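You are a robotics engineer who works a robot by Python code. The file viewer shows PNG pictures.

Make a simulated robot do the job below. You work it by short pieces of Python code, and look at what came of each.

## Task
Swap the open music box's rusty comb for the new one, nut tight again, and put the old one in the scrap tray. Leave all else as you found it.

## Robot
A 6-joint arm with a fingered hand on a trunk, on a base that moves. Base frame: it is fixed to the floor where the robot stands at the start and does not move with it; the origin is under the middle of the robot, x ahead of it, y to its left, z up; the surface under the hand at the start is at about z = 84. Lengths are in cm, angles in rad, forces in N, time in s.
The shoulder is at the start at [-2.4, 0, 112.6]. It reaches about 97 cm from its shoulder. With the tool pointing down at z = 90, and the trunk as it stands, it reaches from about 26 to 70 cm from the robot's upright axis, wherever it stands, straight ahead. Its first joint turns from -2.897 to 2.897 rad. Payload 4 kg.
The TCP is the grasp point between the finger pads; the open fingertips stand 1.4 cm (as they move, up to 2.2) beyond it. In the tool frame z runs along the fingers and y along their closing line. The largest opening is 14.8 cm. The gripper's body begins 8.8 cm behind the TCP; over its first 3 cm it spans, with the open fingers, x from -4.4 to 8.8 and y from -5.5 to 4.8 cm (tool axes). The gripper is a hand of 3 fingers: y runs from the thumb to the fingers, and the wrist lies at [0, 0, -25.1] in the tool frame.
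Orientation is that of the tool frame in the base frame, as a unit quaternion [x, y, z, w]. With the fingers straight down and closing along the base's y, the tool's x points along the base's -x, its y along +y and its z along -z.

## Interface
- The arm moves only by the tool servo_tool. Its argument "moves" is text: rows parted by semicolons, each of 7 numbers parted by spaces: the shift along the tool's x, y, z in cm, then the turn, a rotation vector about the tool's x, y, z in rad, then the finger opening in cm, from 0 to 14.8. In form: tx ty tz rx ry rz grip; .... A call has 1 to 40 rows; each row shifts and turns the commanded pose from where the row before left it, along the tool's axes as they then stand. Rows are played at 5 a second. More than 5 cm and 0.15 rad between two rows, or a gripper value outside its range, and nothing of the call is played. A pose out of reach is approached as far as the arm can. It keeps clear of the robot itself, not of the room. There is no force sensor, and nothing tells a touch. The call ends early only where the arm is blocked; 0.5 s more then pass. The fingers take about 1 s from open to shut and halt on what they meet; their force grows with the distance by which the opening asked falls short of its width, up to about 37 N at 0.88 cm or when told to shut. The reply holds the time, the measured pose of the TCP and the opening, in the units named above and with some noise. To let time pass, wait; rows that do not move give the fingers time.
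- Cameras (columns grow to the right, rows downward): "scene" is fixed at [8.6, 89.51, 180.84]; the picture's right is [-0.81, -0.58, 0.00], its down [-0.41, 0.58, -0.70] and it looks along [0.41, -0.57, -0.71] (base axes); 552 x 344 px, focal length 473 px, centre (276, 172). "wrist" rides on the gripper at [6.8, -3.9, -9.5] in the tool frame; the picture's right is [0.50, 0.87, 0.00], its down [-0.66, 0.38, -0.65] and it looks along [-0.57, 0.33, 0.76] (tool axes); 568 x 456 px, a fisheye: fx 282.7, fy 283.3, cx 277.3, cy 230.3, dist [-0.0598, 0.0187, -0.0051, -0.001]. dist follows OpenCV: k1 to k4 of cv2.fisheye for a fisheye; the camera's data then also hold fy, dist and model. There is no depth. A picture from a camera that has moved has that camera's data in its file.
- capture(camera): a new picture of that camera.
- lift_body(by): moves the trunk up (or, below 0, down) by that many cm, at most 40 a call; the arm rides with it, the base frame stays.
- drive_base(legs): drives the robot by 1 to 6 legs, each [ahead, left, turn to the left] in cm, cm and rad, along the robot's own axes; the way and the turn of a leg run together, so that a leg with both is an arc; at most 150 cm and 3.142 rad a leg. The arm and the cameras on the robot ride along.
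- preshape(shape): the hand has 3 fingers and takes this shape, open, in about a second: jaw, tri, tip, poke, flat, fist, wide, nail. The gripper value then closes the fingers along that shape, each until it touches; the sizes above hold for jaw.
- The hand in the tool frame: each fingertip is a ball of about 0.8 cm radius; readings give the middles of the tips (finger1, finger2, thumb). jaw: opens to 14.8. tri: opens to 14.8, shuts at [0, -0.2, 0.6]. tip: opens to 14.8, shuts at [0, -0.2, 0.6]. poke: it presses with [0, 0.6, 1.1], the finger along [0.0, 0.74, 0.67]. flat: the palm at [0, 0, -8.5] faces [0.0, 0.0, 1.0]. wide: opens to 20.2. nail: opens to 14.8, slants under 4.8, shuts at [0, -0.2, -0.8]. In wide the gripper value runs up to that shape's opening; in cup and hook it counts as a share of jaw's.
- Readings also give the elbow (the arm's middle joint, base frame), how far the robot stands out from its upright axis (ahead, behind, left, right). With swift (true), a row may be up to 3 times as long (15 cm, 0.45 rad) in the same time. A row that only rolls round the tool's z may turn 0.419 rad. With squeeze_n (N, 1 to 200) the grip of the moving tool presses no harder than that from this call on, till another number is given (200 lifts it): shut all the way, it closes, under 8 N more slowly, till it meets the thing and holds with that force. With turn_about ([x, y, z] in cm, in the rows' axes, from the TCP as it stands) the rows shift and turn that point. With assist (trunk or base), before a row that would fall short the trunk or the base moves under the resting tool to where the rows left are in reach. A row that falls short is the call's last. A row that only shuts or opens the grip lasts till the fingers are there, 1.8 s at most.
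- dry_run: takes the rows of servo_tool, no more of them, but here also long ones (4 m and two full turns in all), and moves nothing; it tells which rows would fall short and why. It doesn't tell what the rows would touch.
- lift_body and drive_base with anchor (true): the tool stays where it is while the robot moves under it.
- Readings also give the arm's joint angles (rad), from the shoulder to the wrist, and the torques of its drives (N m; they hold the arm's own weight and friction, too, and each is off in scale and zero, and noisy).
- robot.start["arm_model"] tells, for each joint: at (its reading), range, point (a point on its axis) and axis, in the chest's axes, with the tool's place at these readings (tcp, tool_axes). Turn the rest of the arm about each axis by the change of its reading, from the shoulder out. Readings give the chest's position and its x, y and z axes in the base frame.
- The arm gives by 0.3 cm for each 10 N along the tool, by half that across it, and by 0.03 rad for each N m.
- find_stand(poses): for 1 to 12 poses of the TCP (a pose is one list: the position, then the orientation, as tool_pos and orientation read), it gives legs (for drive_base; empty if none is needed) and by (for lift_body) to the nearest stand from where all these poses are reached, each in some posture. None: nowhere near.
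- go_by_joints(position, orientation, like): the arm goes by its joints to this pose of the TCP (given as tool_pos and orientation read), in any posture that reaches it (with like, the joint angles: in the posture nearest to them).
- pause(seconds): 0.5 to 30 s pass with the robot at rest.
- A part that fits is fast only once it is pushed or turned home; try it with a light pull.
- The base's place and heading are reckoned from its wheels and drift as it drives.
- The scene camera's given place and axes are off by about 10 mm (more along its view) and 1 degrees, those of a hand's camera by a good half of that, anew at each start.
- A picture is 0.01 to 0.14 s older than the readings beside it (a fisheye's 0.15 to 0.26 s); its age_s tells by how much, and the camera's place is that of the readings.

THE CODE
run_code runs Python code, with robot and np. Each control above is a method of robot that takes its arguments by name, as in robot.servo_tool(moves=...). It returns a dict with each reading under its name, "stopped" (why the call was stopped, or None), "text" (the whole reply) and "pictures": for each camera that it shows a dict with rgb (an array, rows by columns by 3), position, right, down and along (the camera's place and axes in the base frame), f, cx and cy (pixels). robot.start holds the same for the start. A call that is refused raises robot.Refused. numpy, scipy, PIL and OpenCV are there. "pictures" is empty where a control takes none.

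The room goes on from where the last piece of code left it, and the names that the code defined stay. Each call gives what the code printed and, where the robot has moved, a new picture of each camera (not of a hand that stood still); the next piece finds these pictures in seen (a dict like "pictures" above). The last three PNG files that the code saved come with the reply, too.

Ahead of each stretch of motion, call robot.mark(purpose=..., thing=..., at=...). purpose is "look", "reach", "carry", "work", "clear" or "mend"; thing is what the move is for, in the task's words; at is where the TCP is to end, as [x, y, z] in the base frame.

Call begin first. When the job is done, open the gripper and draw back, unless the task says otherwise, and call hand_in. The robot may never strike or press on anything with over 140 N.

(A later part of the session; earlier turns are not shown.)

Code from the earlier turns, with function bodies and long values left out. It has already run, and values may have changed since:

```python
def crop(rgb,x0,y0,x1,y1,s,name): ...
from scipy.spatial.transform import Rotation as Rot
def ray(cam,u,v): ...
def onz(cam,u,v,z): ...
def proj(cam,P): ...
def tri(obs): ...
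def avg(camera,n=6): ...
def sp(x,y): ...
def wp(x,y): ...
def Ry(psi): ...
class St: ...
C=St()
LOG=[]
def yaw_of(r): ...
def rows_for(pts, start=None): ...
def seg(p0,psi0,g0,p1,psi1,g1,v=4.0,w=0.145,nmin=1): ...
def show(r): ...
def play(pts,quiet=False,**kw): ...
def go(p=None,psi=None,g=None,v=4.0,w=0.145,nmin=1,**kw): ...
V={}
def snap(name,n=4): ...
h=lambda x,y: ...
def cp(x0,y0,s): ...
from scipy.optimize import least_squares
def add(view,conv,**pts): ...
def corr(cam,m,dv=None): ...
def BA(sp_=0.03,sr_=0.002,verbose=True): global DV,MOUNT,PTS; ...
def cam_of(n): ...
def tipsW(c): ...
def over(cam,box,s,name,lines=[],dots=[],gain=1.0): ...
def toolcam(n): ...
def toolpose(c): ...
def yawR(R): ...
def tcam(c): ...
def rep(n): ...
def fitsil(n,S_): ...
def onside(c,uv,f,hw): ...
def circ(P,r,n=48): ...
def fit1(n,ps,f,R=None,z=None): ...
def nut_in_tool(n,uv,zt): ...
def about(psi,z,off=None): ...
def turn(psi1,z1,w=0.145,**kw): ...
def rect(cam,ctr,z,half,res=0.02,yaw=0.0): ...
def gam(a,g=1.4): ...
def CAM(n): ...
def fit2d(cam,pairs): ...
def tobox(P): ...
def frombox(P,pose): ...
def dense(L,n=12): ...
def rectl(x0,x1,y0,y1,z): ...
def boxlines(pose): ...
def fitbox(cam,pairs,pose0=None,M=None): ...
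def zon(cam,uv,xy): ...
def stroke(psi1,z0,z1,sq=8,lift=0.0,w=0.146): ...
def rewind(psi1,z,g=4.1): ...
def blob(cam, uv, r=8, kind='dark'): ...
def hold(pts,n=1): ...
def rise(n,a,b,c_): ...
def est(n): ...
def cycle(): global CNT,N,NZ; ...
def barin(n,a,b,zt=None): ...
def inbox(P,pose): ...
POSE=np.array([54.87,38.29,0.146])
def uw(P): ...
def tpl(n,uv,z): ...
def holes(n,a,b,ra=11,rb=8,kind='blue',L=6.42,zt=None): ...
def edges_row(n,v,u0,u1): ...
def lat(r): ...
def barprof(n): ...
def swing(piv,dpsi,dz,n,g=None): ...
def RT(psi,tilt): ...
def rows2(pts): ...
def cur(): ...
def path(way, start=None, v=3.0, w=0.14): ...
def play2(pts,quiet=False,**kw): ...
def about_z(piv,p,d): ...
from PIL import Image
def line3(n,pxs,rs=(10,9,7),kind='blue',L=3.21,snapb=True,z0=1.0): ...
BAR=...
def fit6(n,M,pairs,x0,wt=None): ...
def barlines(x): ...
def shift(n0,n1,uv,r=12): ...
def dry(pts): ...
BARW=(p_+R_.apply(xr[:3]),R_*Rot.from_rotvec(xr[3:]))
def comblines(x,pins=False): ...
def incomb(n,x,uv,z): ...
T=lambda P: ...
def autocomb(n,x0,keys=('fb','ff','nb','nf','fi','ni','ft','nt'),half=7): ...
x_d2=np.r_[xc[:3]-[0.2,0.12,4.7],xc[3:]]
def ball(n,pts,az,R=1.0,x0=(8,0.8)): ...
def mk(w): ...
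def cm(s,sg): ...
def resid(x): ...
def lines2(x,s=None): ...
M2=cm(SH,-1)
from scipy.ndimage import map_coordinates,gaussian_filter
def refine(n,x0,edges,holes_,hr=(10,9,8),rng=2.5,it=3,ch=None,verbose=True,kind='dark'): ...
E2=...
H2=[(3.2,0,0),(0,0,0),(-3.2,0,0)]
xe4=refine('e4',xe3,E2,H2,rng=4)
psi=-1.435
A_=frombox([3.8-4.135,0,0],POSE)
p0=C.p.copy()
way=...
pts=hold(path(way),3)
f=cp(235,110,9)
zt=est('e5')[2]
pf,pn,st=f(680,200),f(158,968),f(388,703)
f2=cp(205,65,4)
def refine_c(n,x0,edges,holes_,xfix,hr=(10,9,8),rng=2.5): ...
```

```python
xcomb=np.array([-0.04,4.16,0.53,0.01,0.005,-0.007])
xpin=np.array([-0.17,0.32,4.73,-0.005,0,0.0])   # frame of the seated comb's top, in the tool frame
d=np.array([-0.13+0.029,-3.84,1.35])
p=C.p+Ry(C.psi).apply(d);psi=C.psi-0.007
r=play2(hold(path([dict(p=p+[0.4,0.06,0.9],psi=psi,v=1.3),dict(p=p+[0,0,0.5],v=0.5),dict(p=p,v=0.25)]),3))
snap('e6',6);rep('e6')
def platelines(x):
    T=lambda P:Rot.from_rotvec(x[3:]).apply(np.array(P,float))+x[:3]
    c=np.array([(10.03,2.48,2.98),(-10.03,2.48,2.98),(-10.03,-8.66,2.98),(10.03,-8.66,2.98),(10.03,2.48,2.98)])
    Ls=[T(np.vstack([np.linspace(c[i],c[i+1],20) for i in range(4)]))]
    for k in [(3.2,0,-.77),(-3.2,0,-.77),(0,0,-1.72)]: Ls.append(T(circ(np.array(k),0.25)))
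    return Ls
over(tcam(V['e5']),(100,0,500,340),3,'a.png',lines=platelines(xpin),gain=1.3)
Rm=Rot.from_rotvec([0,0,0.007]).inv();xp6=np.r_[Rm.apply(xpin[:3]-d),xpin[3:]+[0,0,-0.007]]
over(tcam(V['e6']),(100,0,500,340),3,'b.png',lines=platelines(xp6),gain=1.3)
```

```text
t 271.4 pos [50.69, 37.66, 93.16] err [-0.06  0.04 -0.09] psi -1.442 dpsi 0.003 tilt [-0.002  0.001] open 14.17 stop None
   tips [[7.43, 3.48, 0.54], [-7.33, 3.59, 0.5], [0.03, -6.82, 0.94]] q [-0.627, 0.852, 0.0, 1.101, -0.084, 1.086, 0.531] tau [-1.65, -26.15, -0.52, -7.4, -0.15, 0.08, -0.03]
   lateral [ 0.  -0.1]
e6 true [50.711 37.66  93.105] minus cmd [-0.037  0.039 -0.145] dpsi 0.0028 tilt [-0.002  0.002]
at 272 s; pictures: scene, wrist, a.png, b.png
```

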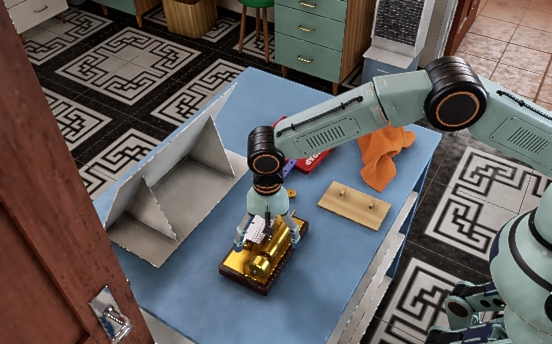

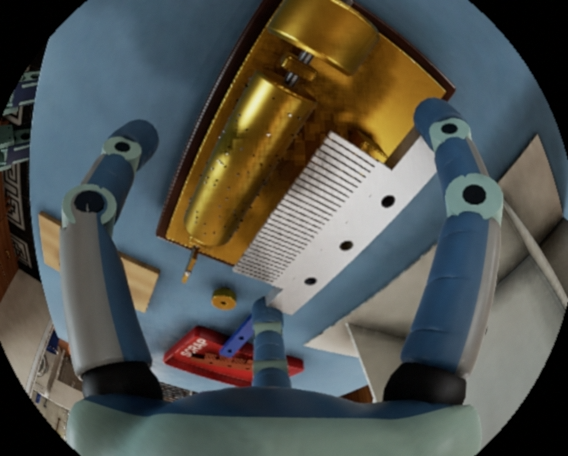

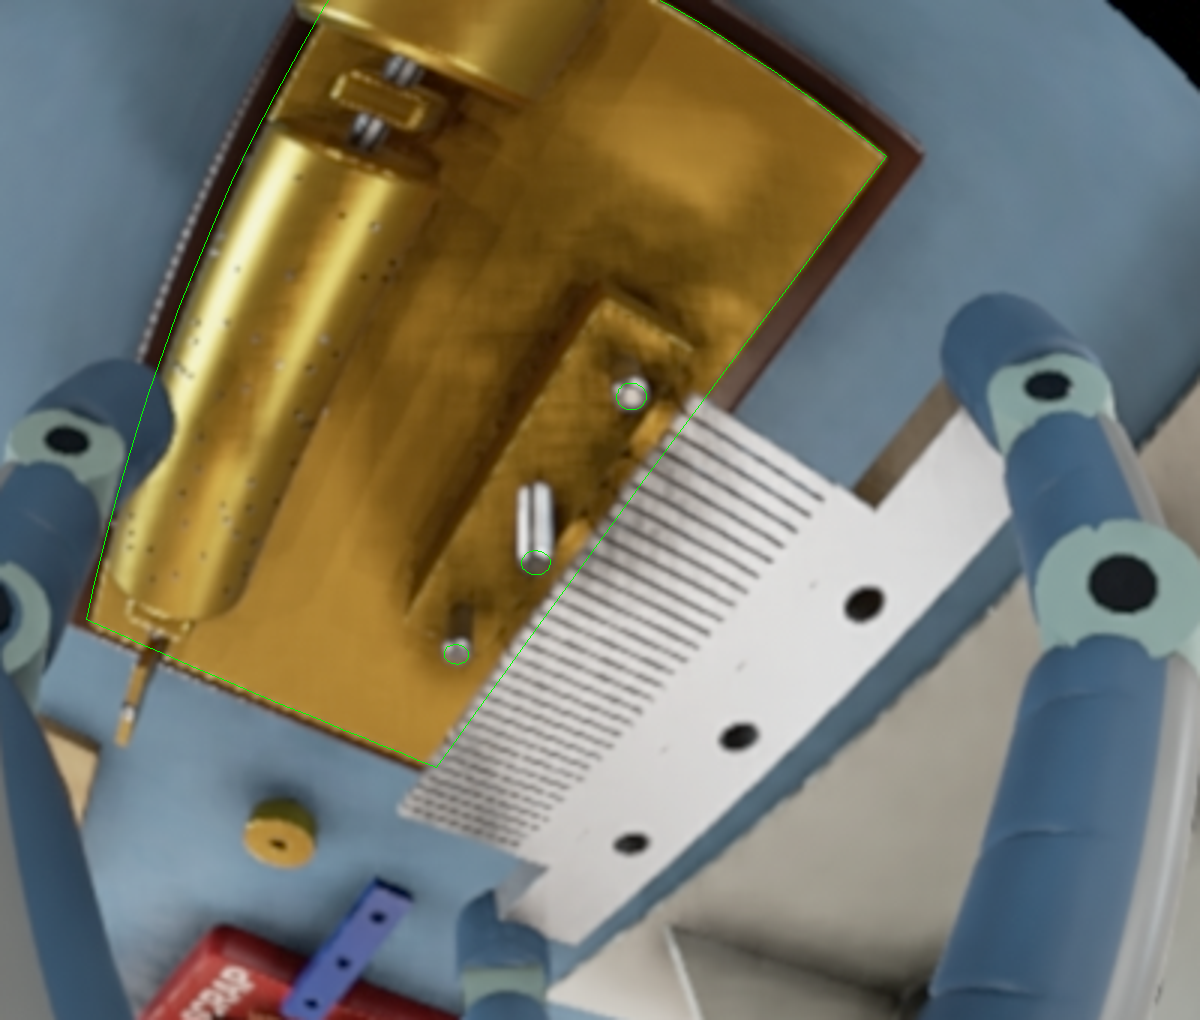

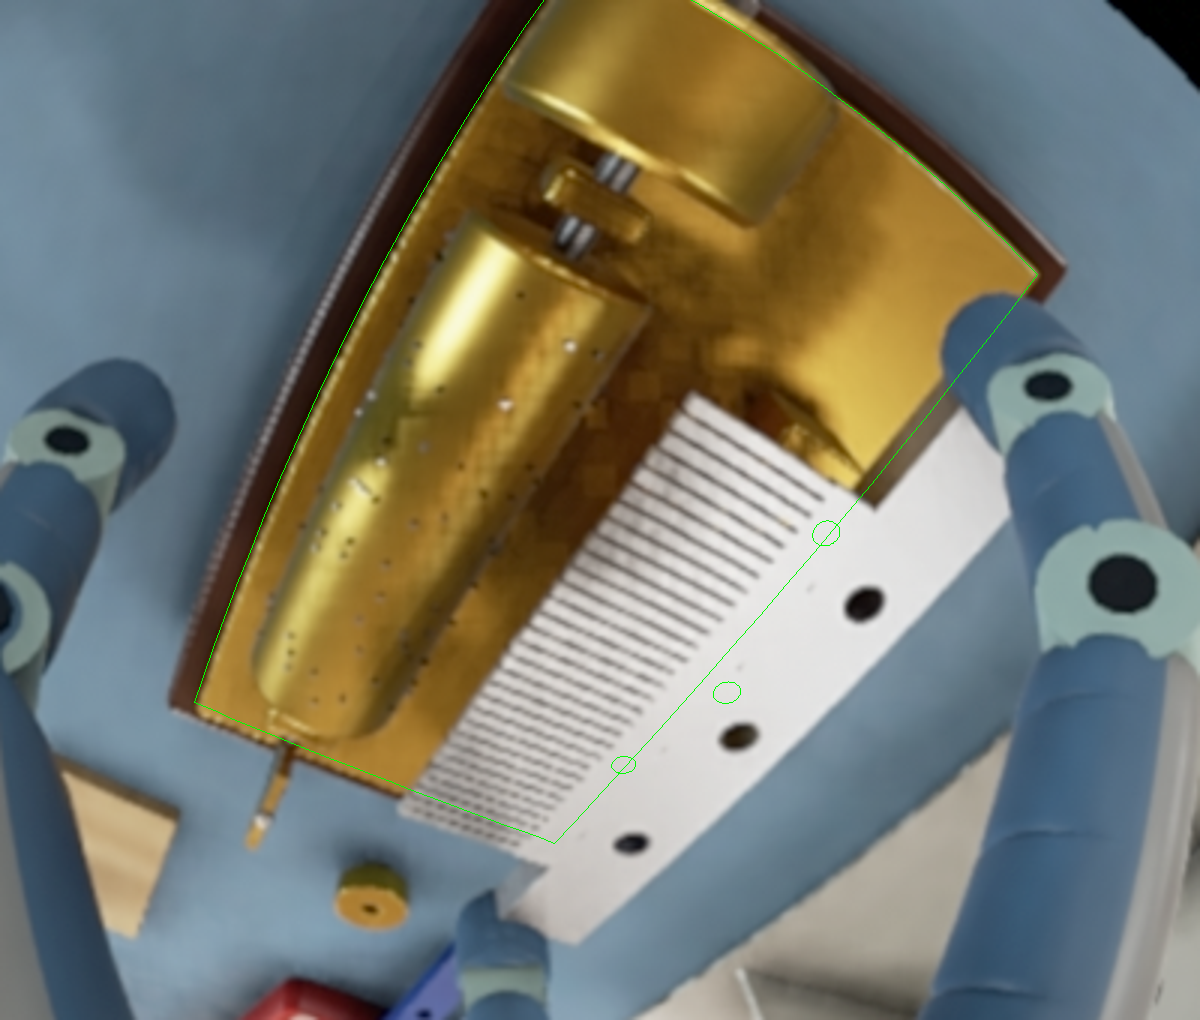

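```python
def edgepts(n,x,a,b,rng=4,chan=1,sign=None):
    tc=tcam(V[n]);g=gaussian_filter(V[n]['rgb'][...,chan].astype(float),0.6);T=lambda P:Rot.from_rotvec(x[3:]).apply(P)+x[:3]
    a=np.array(a,float);b=np.array(b,float);P=np.linspace(a,b,max(4,int(np.linalg.norm(b-a)/0.08)))
    u=proj(tc,T(P));t=proj(tc,T(P+(b-a)*1e-3))-u;t/=np.linalg.norm(t,axis=1)[:,None];nn=np.c_[-t[:,1],t[:,0]]
    cen=proj(tc,T(np.array([[0,-3,2.98]])));nn*=np.sign(((u-cen)*nn).sum(1))[:,None]
    s_=np.arange(-rng,rng+.01,0.1)
    prof=map_coordinates(g,[u[:,1,None]+nn[:,1,None]*s_,u[:,0,None]+nn[:,0,None]*s_],order=3)
    d=-np.gradient(prof,axis=1);j=d.argmax(1);return u+nn*s_[j][:,None]
PE={'far':((10.03,-1,2.98),(10.03,2.2,2.98),0),'near1':((-10.03,-8.3,2.98),(-10.03,-7.3,2.98),0),'near2':((-10.03,-4.5,2.98),(-10.03,-2.2,2.98),0),'front':((4.9,-8.66,2.98),(6.8,-8.66,2.98),1),'back':((9.3,2.48,2.98),(9.85,2.48,2.98),1)}
def offs(n,x,Q=None):
    out={};Q={} if Q is None else Q
    for k,(a,b,ax) in PE.items():
        if k not in Q: Q[k]=edgepts(n,x,a,b)
        out[k]=np.median([incomb(n,x,q,2.98)[ax] for q in Q[k]])
    return out,Q
o5,_=offs('e5',xpin);o6,Q6=offs('e6',xp6);print(o5);print(o6)
def solve(n,x0,ref,Q):
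    def res(dx):
        o,_=offs(n,x0+dx,Q);return np.r_[[(o[k]-ref[k])/0.025 for k in PE],dx[3]/0.003,dx[4]/0.003,dx[5]/0.003,dx[:3]/0.15]
    s=least_squares(res,np.zeros(6),diff_step=None,x_scale=[.1,.1,.1,.003,.003,.003]);print('dx',s.x,'res',s.fun.round(1));return x0+s.x
xp6b=solve('e6',xp6,o5,Q6);print(xp6b)
xc6=refine_c('e6',xcomb,E2,H2,-0.04)
print('stud minus hole',Rot.from_rotvec(xp6b[3:]).apply([0,0,-1.72])+xp6b[:3]-(Rot.from_rotvec(xc6[3:]).apply([0,0,0.8])+xc6[:3]))
```

```text
{'far': np.float64(10.029999999999529), 'near1': np.float64(-10.200849358606105), 'near2': np.float64(-10.171657827626236), 'front': np.float64(-8.566846453531316), 'back': np.float64(2.486555285754012)}
{'far': np.float64(10.072912728337723), 'near1': np.float64(-10.337961339016083), 'near2': np.float64(-10.299560959095757), 'front': np.float64(-8.603694385794), 'back': np.float64(2.5026183719732487)}
dx [ 0.019 -0.031 -0.113  0.001 -0.001 -0.001] res [ 0.3 -0.1 -0.1  0.2 -0.3  0.2 -0.5 -0.3  0.1 -0.2 -0.8]
[-0.021  4.13   3.267 -0.004 -0.001 -0.008]
e6 [-0.04   4.16   0.536] [ 0.005  0.006 -0.006] edges [np.float64(-0.0), np.float64(0.52), np.float64(-0.75), np.float64(0.0), np.float64(0.14), np.float64(-0.21)] holes [ 0.14  0.04  0.06  0.06  0.14 -0.23]
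stud minus hole [ 0.017 -0.034  0.212]
at 272 s; pictures: none, as the robot has not moved
```

```python
p=C.p+Ry(C.psi).apply([0.02,-0.03,0.75])
r=play2(hold(path([dict(p=p,v=0.15)]),2))
snap('e7',4);rep('e7')
xc7=refine_c('e7',xc6,E2,H2,-0.04,rng=4)
over(tcam(V['e7']),(222,115,447,325),5,'a.png',lines=lines2(xc6,(6.76,1,1,4.5,4.24,0.8)),gain=1.0)
```

```text
t 275.7 pos [50.66, 37.59, 92.55] err [-0.06 -0.05  0.05] psi -1.442 dpsi 0.003 tilt [-0.002  0.001] open 14.17 stop None
   tips [[7.43, 3.48, 0.54], [-7.33, 3.59, 0.5], [0.03, -6.82, 0.94]] q [-0.627, 0.859, 0.0, 1.107, -0.086, 1.072, 0.531] tau [-1.28, -25.3, 0.15, -6.97, -0.2, 0.1, 0.06]
   lateral [-0.   0.1]
e7 true [50.678 37.625 92.385] minus cmd [-0.037 -0.012 -0.115] dpsi 0.0024 tilt [-0.002  0.002]
e7 [-0.04   4.148  0.516] [ 0.019  0.004 -0.006] edges [np.float64(-0.02), np.float64(0.19), np.float64(0.24), np.float64(0.12), np.float64(-0.39), np.float64(0.08)] holes [ 0.02  0.16 -0.2  -0.23  0.02  0.16]
at 276 s; pictures: scene, wrist, a.png
```

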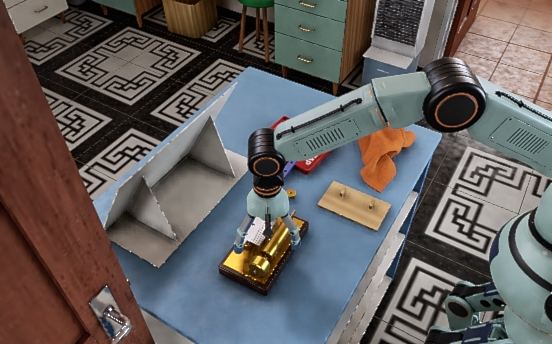

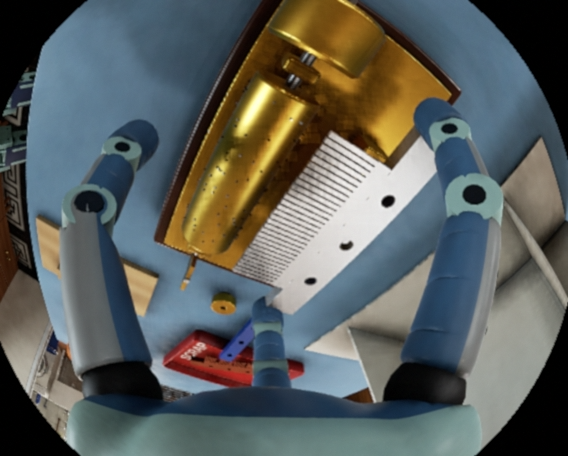

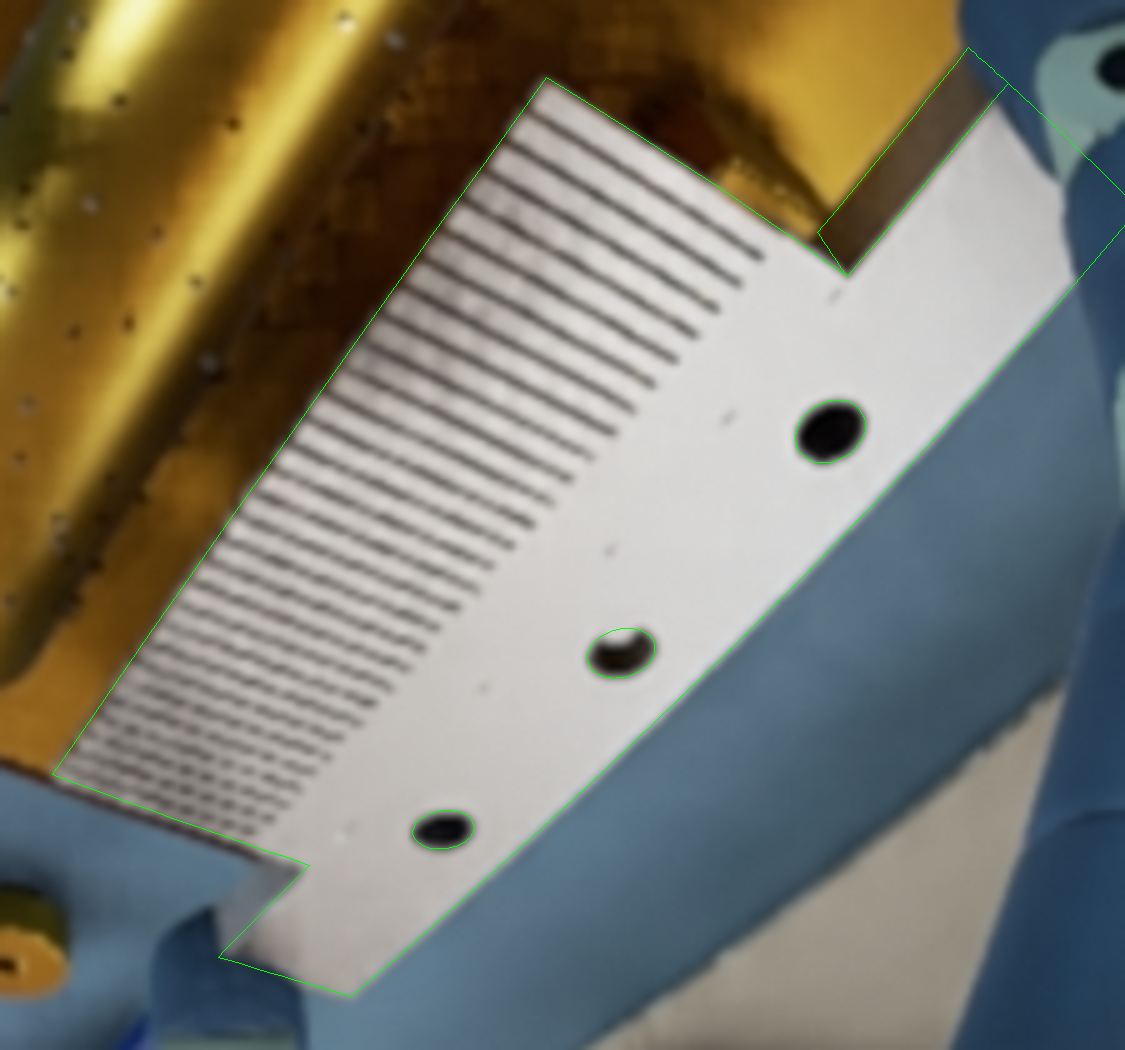

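```python
p=C.p+[0,0,-1.1]
r=play2(hold(path([dict(p=p,v=0.2)]),1))
q2=r['joint torques'][1];q4=r['joint torques'][3]
if q2<-23.3 and np.linalg.norm(lat(r))<2.5:
    p=C.p+[0,0,-1.15]
    r=play2(hold(path([dict(p=p,v=0.2)]),2))
snap('e8',4);rep('e8')
over(tcam(V['e8']),(222,115,447,325),5,'a.png',lines=lines2(xc6,(6.76,1,1,4.5,4.24,0.8)),gain=1.0)
```

```text
t 279.5 pos [50.63, 37.63, 91.27] err [-0.09 -0.01 -0.13] psi -1.442 dpsi 0.003 tilt [-0.002  0.001] open 14.17 stop None
   tips [[7.43, 3.48, 0.54], [-7.33, 3.59, 0.5], [0.03, -6.82, 0.94]] q [-0.625, 0.873, 0.0, 1.114, -0.086, 1.051, 0.532] tau [-1.13, -25.38, -0.5, -7.04, -0.22, 0.07, 0.04]
   lateral [-0.2  0.1]
t 281.2 pos [50.56, 37.69, 90.41] err [-0.16  0.05  0.16] psi -1.442 dpsi 0.003 tilt [0.005 0.003] open 14.16 stop None
   tips [[7.43, 3.48, 0.54], [-7.33, 3.59, 0.5], [0.03, -6.82, 0.94]] q [-0.625, 0.885, 0.0, 1.121, -0.091, 1.028, 0.538] tau [-1.4, -22.42, 0.02, -5.19, -0.25, 0.07, 0.05]
   lateral [-0.2  0.2]
e8 true [50.702 37.633 90.447] minus cmd [-0.013 -0.004  0.197] dpsi 0.0031 tilt [0.005 0.001]
at 282 s; pictures: scene, wrist, a.png
```

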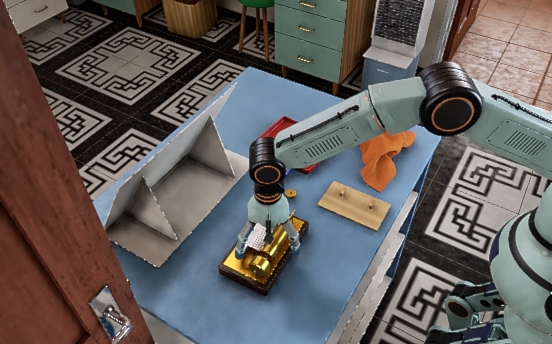

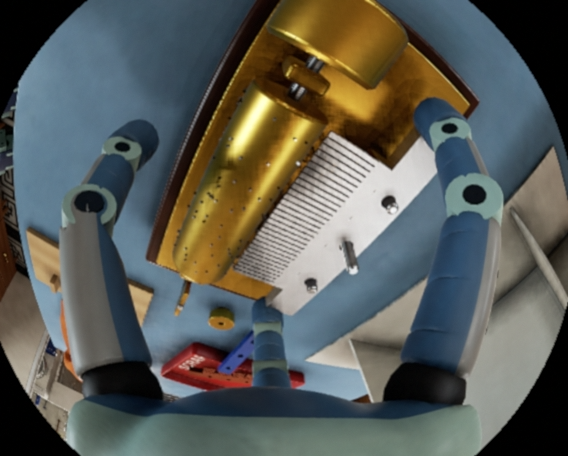

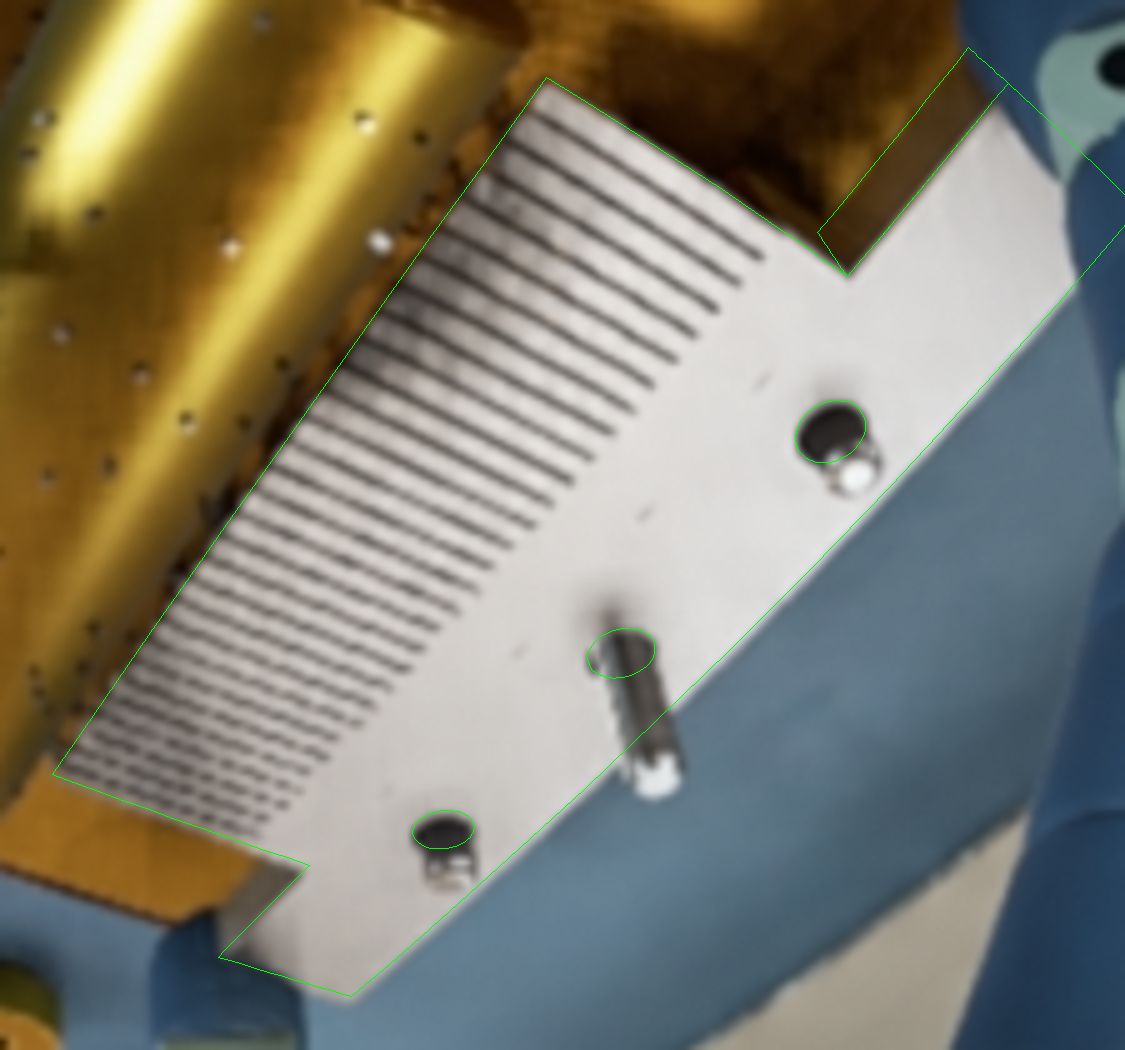

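```python
f=cp(222,115,5)
print('pin tops in comb',[incomb('e8',xc6,f(*q),z).round(2) for q,z in [((856,474),-0.77),((453,876),-0.77),((658,778),-1.8)]])
p0=C.p.copy()+[0,0,0.1]
robot.mark(purpose='clear',thing='new comb',at=[51.5,37.0,95.0])
r=play2([(p0,C.psi,C.tilt,C.g),(p0,C.psi,C.tilt,16.6)],quiet=True)
r=play2(path([dict(p=p0+[0,0,1.2],v=1.2),dict(p=p0+[0.2,0,3.2],v=2),dict(p=[51.8,37.3,95.2],v=2)]),quiet=True)
r=robot.preshape(shape='jaw');C.g=14.8
LOG.append((C.p.copy(),C.psi,C.g,{k:v for k,v in r.items() if k!='pictures'}));show(r)
snap('e9',5);rep('e9')
Image.fromarray(gam(V['e9']['rgb'],1.1)).resize((1136,912),Image.BICUBIC).save('a.png')
```

```text
pin tops in comb [array([ 3.27, -0.09, -0.77]), array([-3.05, -0.05, -0.77]), array([ 0.15, -0.08, -1.8 ])]
t 285.0 pos [51.77, 37.41, 95.34] err [-0.03  0.11  0.14] psi -1.442 dpsi 0.003 tilt [0.001 0.002] open 14.75 stop None
   tips [[7.09, 4.05, 0.61], [-7.09, 4.03, 0.52], [-0.05, -8.24, 0.61]] q [-0.616, 0.845, 0.0, 1.049, -0.082, 1.141, 0.515] tau [-1.24, -23.57, -0.17, -6.42, -0.1, 0.21, -0.05]
e9 true [51.571 37.267 95.225] minus cmd [-0.229 -0.033  0.025] dpsi 0.0028 tilt [-0.     0.002]
at 285 s; pictures: scene, wrist, a.png
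```

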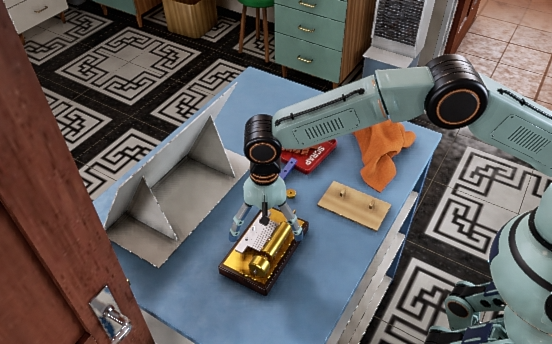

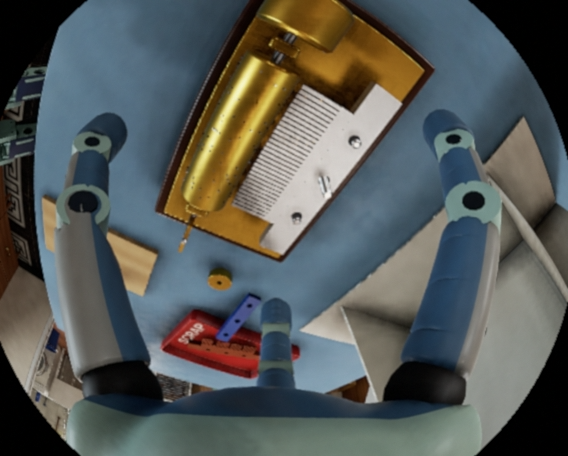

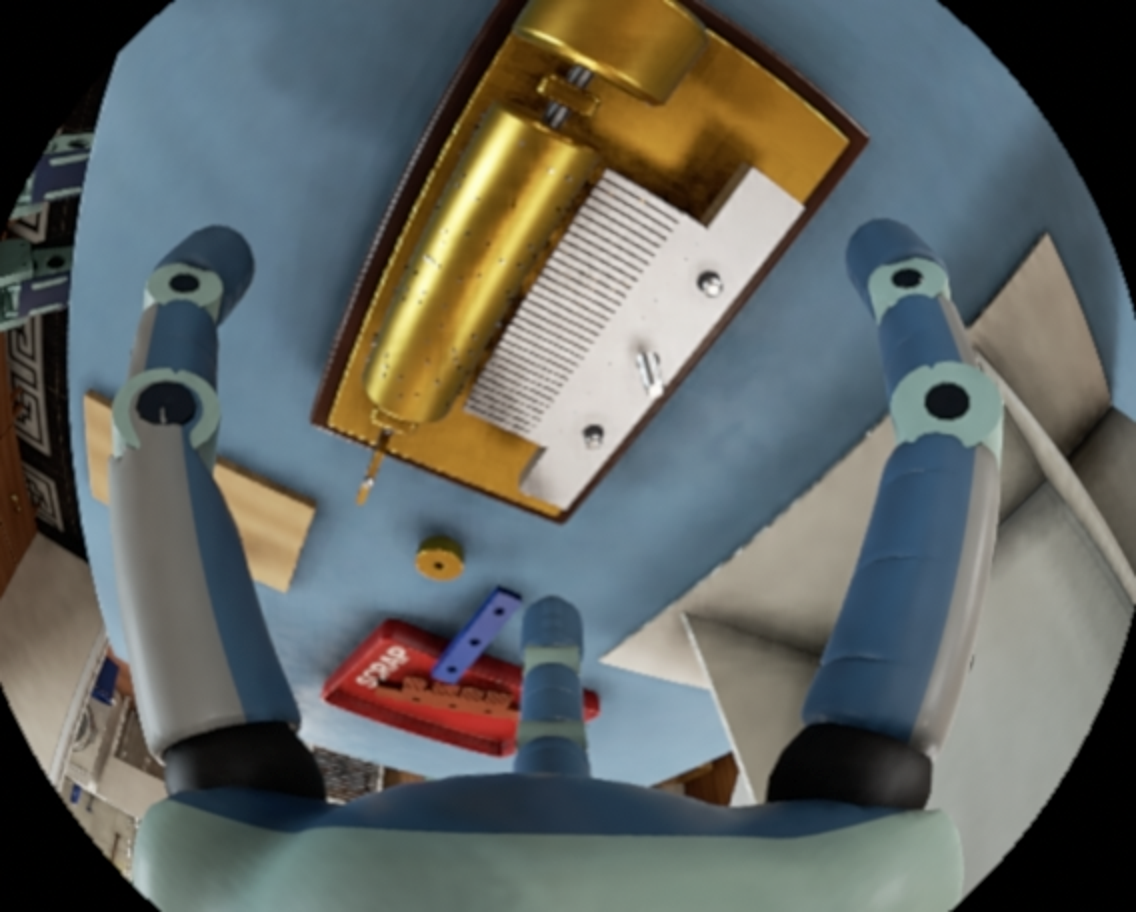

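```python
g2=lambda u,v:((u+.5)/2-.5,(v+.5)/2-.5)
xe9=fit6('e9',M2,{'fb':g2(805,207),'ff':g2(755,168),'fi':g2(707,227),'ft':g2(609,169),'nt':g2(464,409),'ni':g2(546,446),'nf':g2(520,492),'nb':g2(560,510)},[0.1,3.3,5.4,0,0,0])
print('comb top z',est('e9')[2]-xe9[2])
C.p=est('e9');C.psi+=0.003
psi=-1.548;tl=np.array([0,-0.22,0]);R_=RT(psi,tl)
tgt=BARW[0]-R_.apply([-0.05,-0.7,0.8]);hov=tgt+R_.apply([0,0,-2.6]);print(tgt,hov)
robot.mark(purpose='reach',thing='clamp bar',at=tgt.round(2).tolist())
way=[dict(p=[54,33.5,96],g=12,psi=-1.46,tilt=tl*0.1,v=2.5),dict(p=[58.5,24,94.5],g=5,psi=-1.51,tilt=tl*0.6,v=3.5),dict(p=hov+[-0.6,2.2,1.8],g=3.9,psi=psi,tilt=tl,v=3),dict(p=hov,v=1.2)]
pts=hold(path(way),4);dry(pts);r=play2(pts)
snap('f1',5);rep('f1')
over(tcam(V['f1']),(170,50,390,290),5,'a.png',gain=1.3)
```

```text
e9 pos [0.41  3.214 5.356] rot [-0.018 -0.009 -0.004] 
  sd [0.013 0.016 0.038 0.011 0.006 0.002] 
  res [-0.2  0.5 -0.8 -0.4  0.4  0.9  0.4 -0.7 -1.1 -0.1  0.9  0.8 -1.6 -0.9
  2.  -0.1]
comb top z 89.92629368297345
[63.424 14.508 86.303] [63.411 15.075 88.84 ]
every row is in reach
fingertips at the last pose, as now bent (base frame): [[67.4, 21.9, 86.7], [67.7, 8.1, 89.9], [55.2, 14.7, 88.2]]
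t 288.2 pos [63.51, 15.05, 88.89] err [ 0.1  -0.03  0.05] psi -1.548 dpsi -0.000 tilt [ 0.005 -0.219] open 3.82 stop None
   tips [[2.3, 1.26, 0.57], [-2.36, 1.38, 0.62], [-0.02, -2.66, 0.6]] q [-0.305, 1.033, 0.0, 0.84, -0.269, 1.218, 0.386] tau [-0.65, -25.54, 0.2, -6.67, -0.36, 0.31, 0.0]
   lateral [0.7 1. ]
f1 true [63.464 15.029 88.974] minus cmd [ 0.053 -0.046  0.134] dpsi -0.0009 tilt [ 0.006 -0.219]
at 288 s; pictures: scene, wrist, a.png
```

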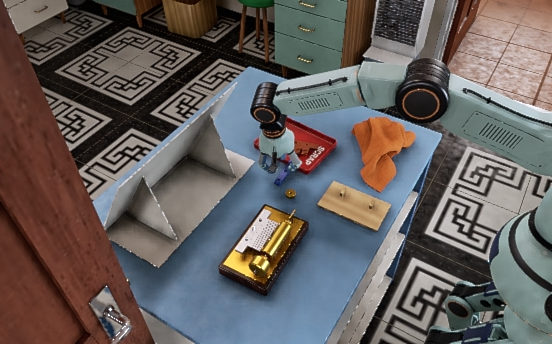

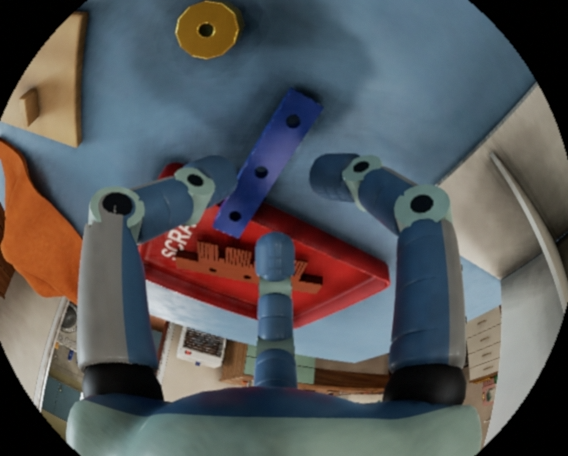

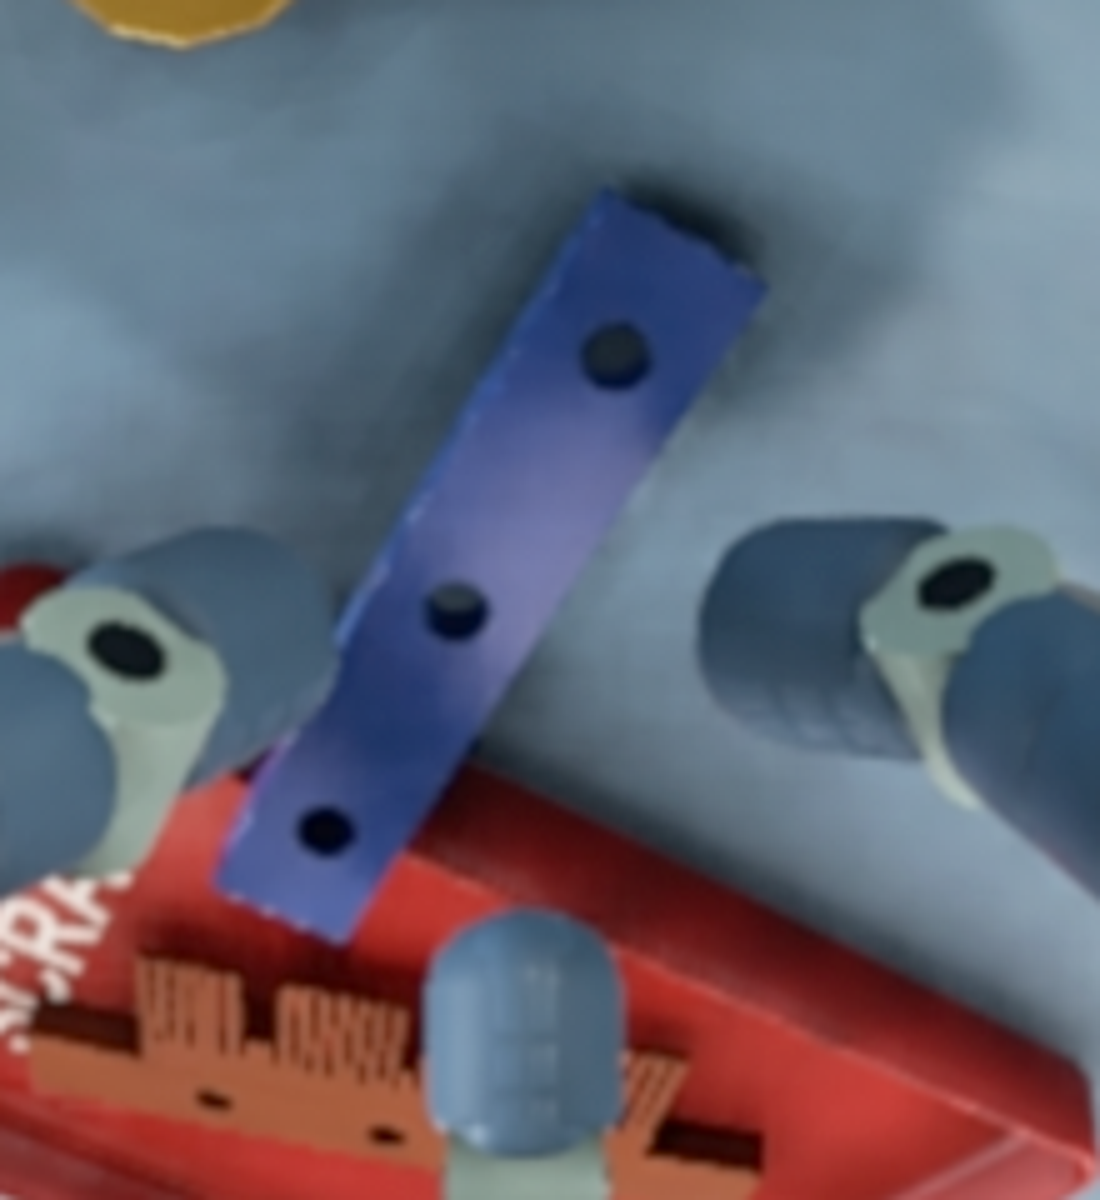

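```python
f=cp(170,50,5)
xf1=fit6('f1',BAR,{'hf':f(615,356),'hm':f(457,611),'hn':f(326,832),'fr':f(770,285),'fl':f(617,187),'nl':f(215,884),'nr':f(344,947)},[0,-0.7,3.4,0,-0.05,0])
over(tcam(V['f1']),(170,50,390,290),5,'a.png',lines=barlines(xf1),gain=1.3)
p_,R_=toolpose(V['f1']);p_=est('f1');print(p_+R_.apply(xf1[:3]),(R_*Rot.from_rotvec(xf1[3:])).as_matrix().T)
c=CAM('f1');print('nut',blob(c,(205,30),11,'dark'),onz(c,*blob(c,(205,30),11,'dark'),85.0))
print('rim in bar frame',incomb('f1',xf1,f(410,850),0.78))
```

```text
f1 pos [-0.006 -0.811  3.46 ] rot [-0.087 -0.065 -0.004] 
  sd [0.024 0.017 0.068 0.03  0.012 0.003] 
  res [ 0.6 -0.5  0.2 -0.3  0.1  0.   0.6  0.2 -1.2  0.6 -0.6 -0.1  0.2  0.1]
[62.699 14.259 85.556] [[-0.022  0.959 -0.282]
 [ 0.995  0.047  0.084]
 [ 0.094 -0.279 -0.956]]
nut [205.392  29.805] [56.911 19.564 85.   ]
rim in bar frame [-3.425  1.099  0.78 ]
at 288 s; pictures: a.png
```

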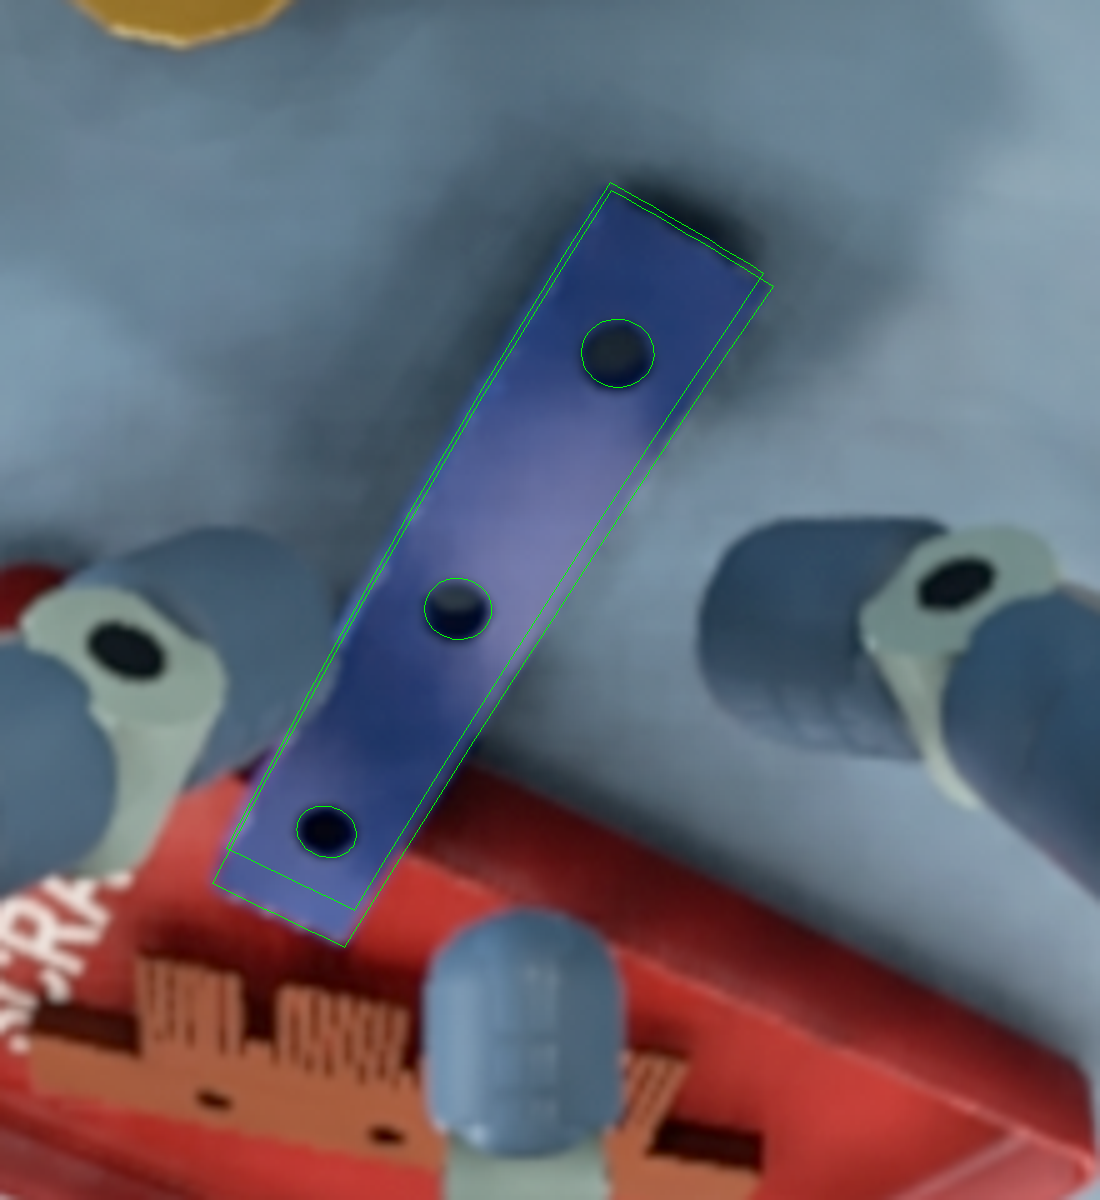

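```python
R_=RT(C.psi,C.tilt)
p=C.p+R_.apply([0.1,-0.08,2.66])
r=play2(hold(path([dict(p=p+R_.apply([0,0,-1.3]),v=1.4),dict(p=p+R_.apply([0,0,-0.4]),v=0.5),dict(p=p,v=0.4)]),1))
p=p+R_.apply([-0.08,0,0])
r=play2([(p,C.psi,C.tilt,C.g),(p,C.psi,C.tilt,0.0)],squeeze_n=20)
snap('f2',5);rep('f2')
over(tcam(V['f2']),(170,50,390,290),5,'a.png',gain=1.3)
```

```text
t 289.5 pos [63.53, 14.63, 86.26] err [0.19 0.04 0.04] psi -1.548 dpsi 0.000 tilt [ 0.002 -0.219] open 3.82 stop None
   tips [[2.3, 1.26, 0.57], [-2.36, 1.38, 0.62], [-0.02, -2.66, 0.6]] q [-0.298, 1.066, 0.0, 0.852, -0.274, 1.171, 0.391] tau [-0.26, -25.67, -0.16, -5.95, -0.4, 0.13, 0.03]
   lateral [-0.  1.]
t 290.8 pos [63.41, 14.61, 86.29] err [0.07 0.1  0.05] psi -1.548 dpsi -0.001 tilt [ 0.005 -0.219] open 2.32 stop None
   tips [[1.2, 0.78, 0.62], [-1.42, 0.86, 0.66], [0.0, -2.39, 0.63]] q [-0.297, 1.063, 0.0, 0.859, -0.274, 1.169, 0.391] tau [0.11, -25.56, -0.26, -6.82, -0.34, 0.18, 0.01]
   lateral [0.2 0.8]
f2 true [63.461 14.381 86.19 ] minus cmd [ 0.117 -0.131 -0.05 ] dpsi -0.0001 tilt [ 0.005 -0.219]
at 291 s; pictures: scene, wrist, a.png
```

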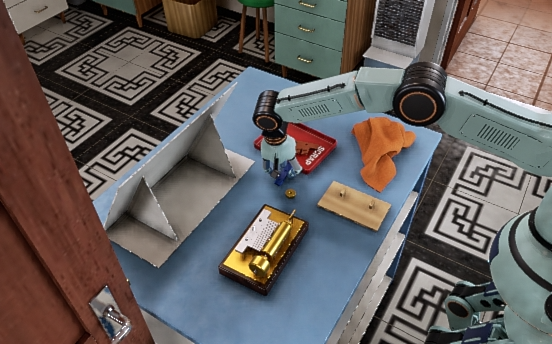

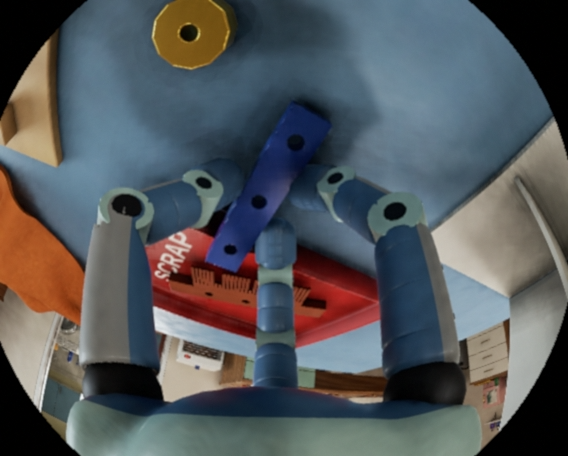

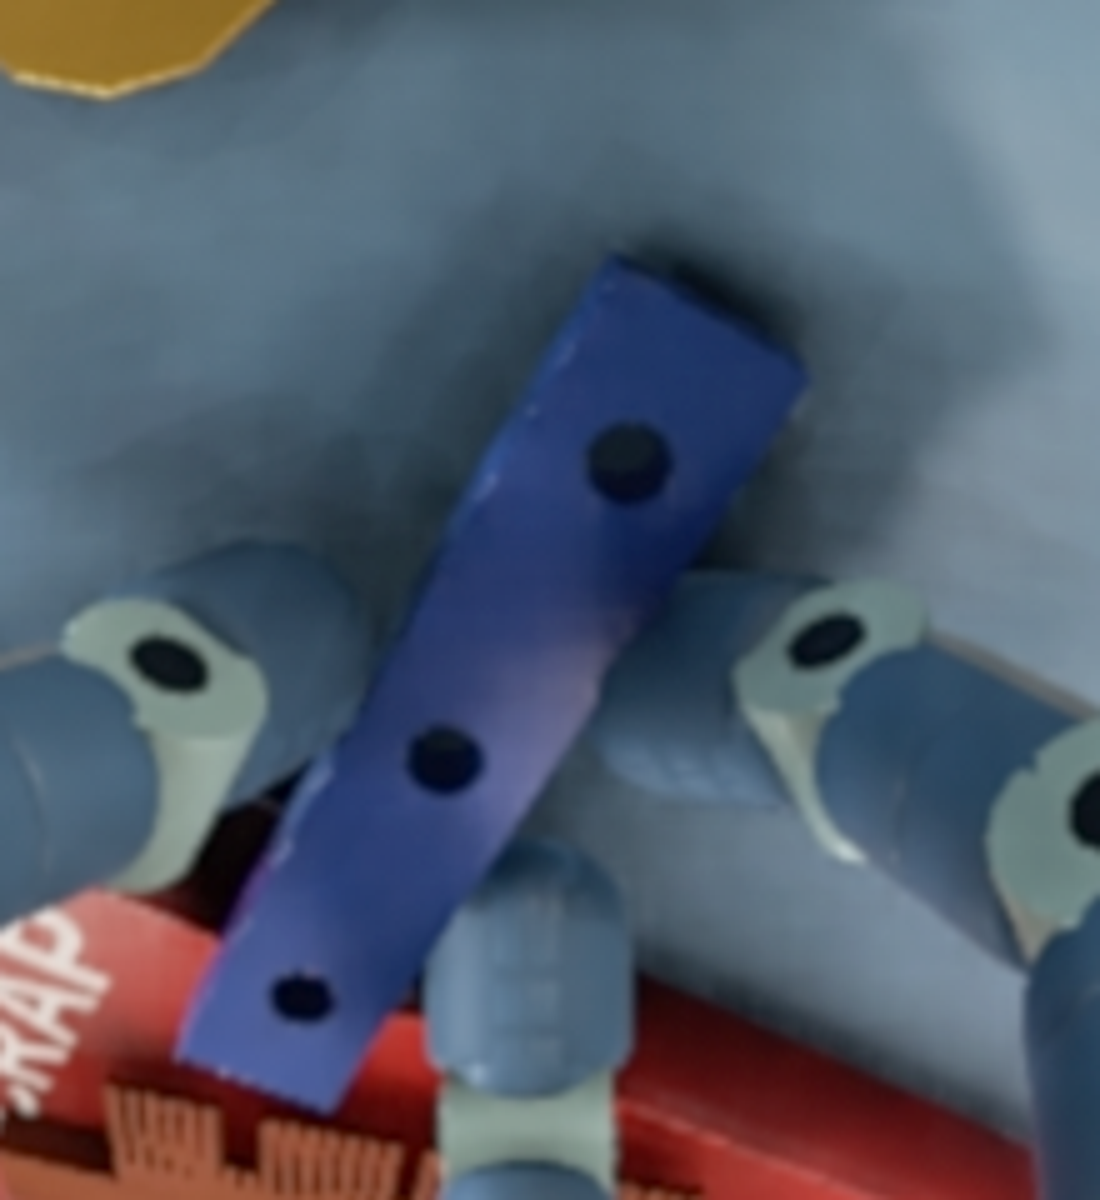

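```python
f=cp(170,50,5)
xf2=fit6('f2',BAR,{'hf':f(629,463),'hm':f(445,760),'hn':f(302,997),'fr':f(808,378),'nl':f(176,1056),'nr':f(330,1115)},[0,-0.8,0.8,0,-0.05,0])
robot.mark(purpose='carry',thing='clamp bar, back onto the stud and pins',at=[55.7,38.4,92.0])
r=play2([(C.p.copy(),C.psi,C.tilt,0.0)]*4)
p=C.p+[0,0.2,1.2]
r=play2(hold(path([dict(p=p,v=0.35)]),3))
snap('f3',5);rep('f3')
over(tcam(V['f3']),(170,50,390,290),5,'a.png',lines=barlines(xf2),gain=1.3)
```

```text
f2 pos [-0.163 -0.736  0.99 ] rot [-0.01  -0.086 -0.011] 
  sd [0.027 0.02  0.058 0.024 0.01  0.004] 
  res [-0.3 -0.1  0.  -0.3  0.2  0.5  0.2  0.1  0.2 -0.  -0.3 -0.2]
t 291.9 pos [63.41, 14.6, 86.25] err [0.07 0.09 0.01] psi -1.548 dpsi -0.000 tilt [ 0.005 -0.219] open 2.1 stop None
   tips [[0.59, 0.58, 0.27], [-0.6, 0.58, 0.21], [-0.01, -2.2, 0.62]] q [-0.297, 1.063, 0.0, 0.859, -0.274, 1.169, 0.391] tau [-0.58, -25.65, -0.17, -6.47, -0.3, 0.38, 0.01]
   lateral [1.1 0.8]
t 293.6 pos [63.54, 14.59, 87.44] err [ 0.2  -0.12 -0.  ] psi -1.548 dpsi -0.000 tilt [ 0.005 -0.219] open 2.09 stop None
   tips [[0.66, 0.55, 0.32], [-0.54, 0.5, 0.17], [0.03, -2.34, 0.59]] q [-0.3, 1.047, 0.0, 0.855, -0.272, 1.187, 0.387] tau [-0.52, -25.78, -0.8, -7.36, -0.37, 0.27, -0.04]
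   lateral [0.6 1. ]
f3 true [63.489 14.517 87.318] minus cmd [ 0.145 -0.195 -0.122] dpsi -0.0002 tilt [ 0.006 -0.218]
at 294 s; pictures: scene, wrist, a.png
```

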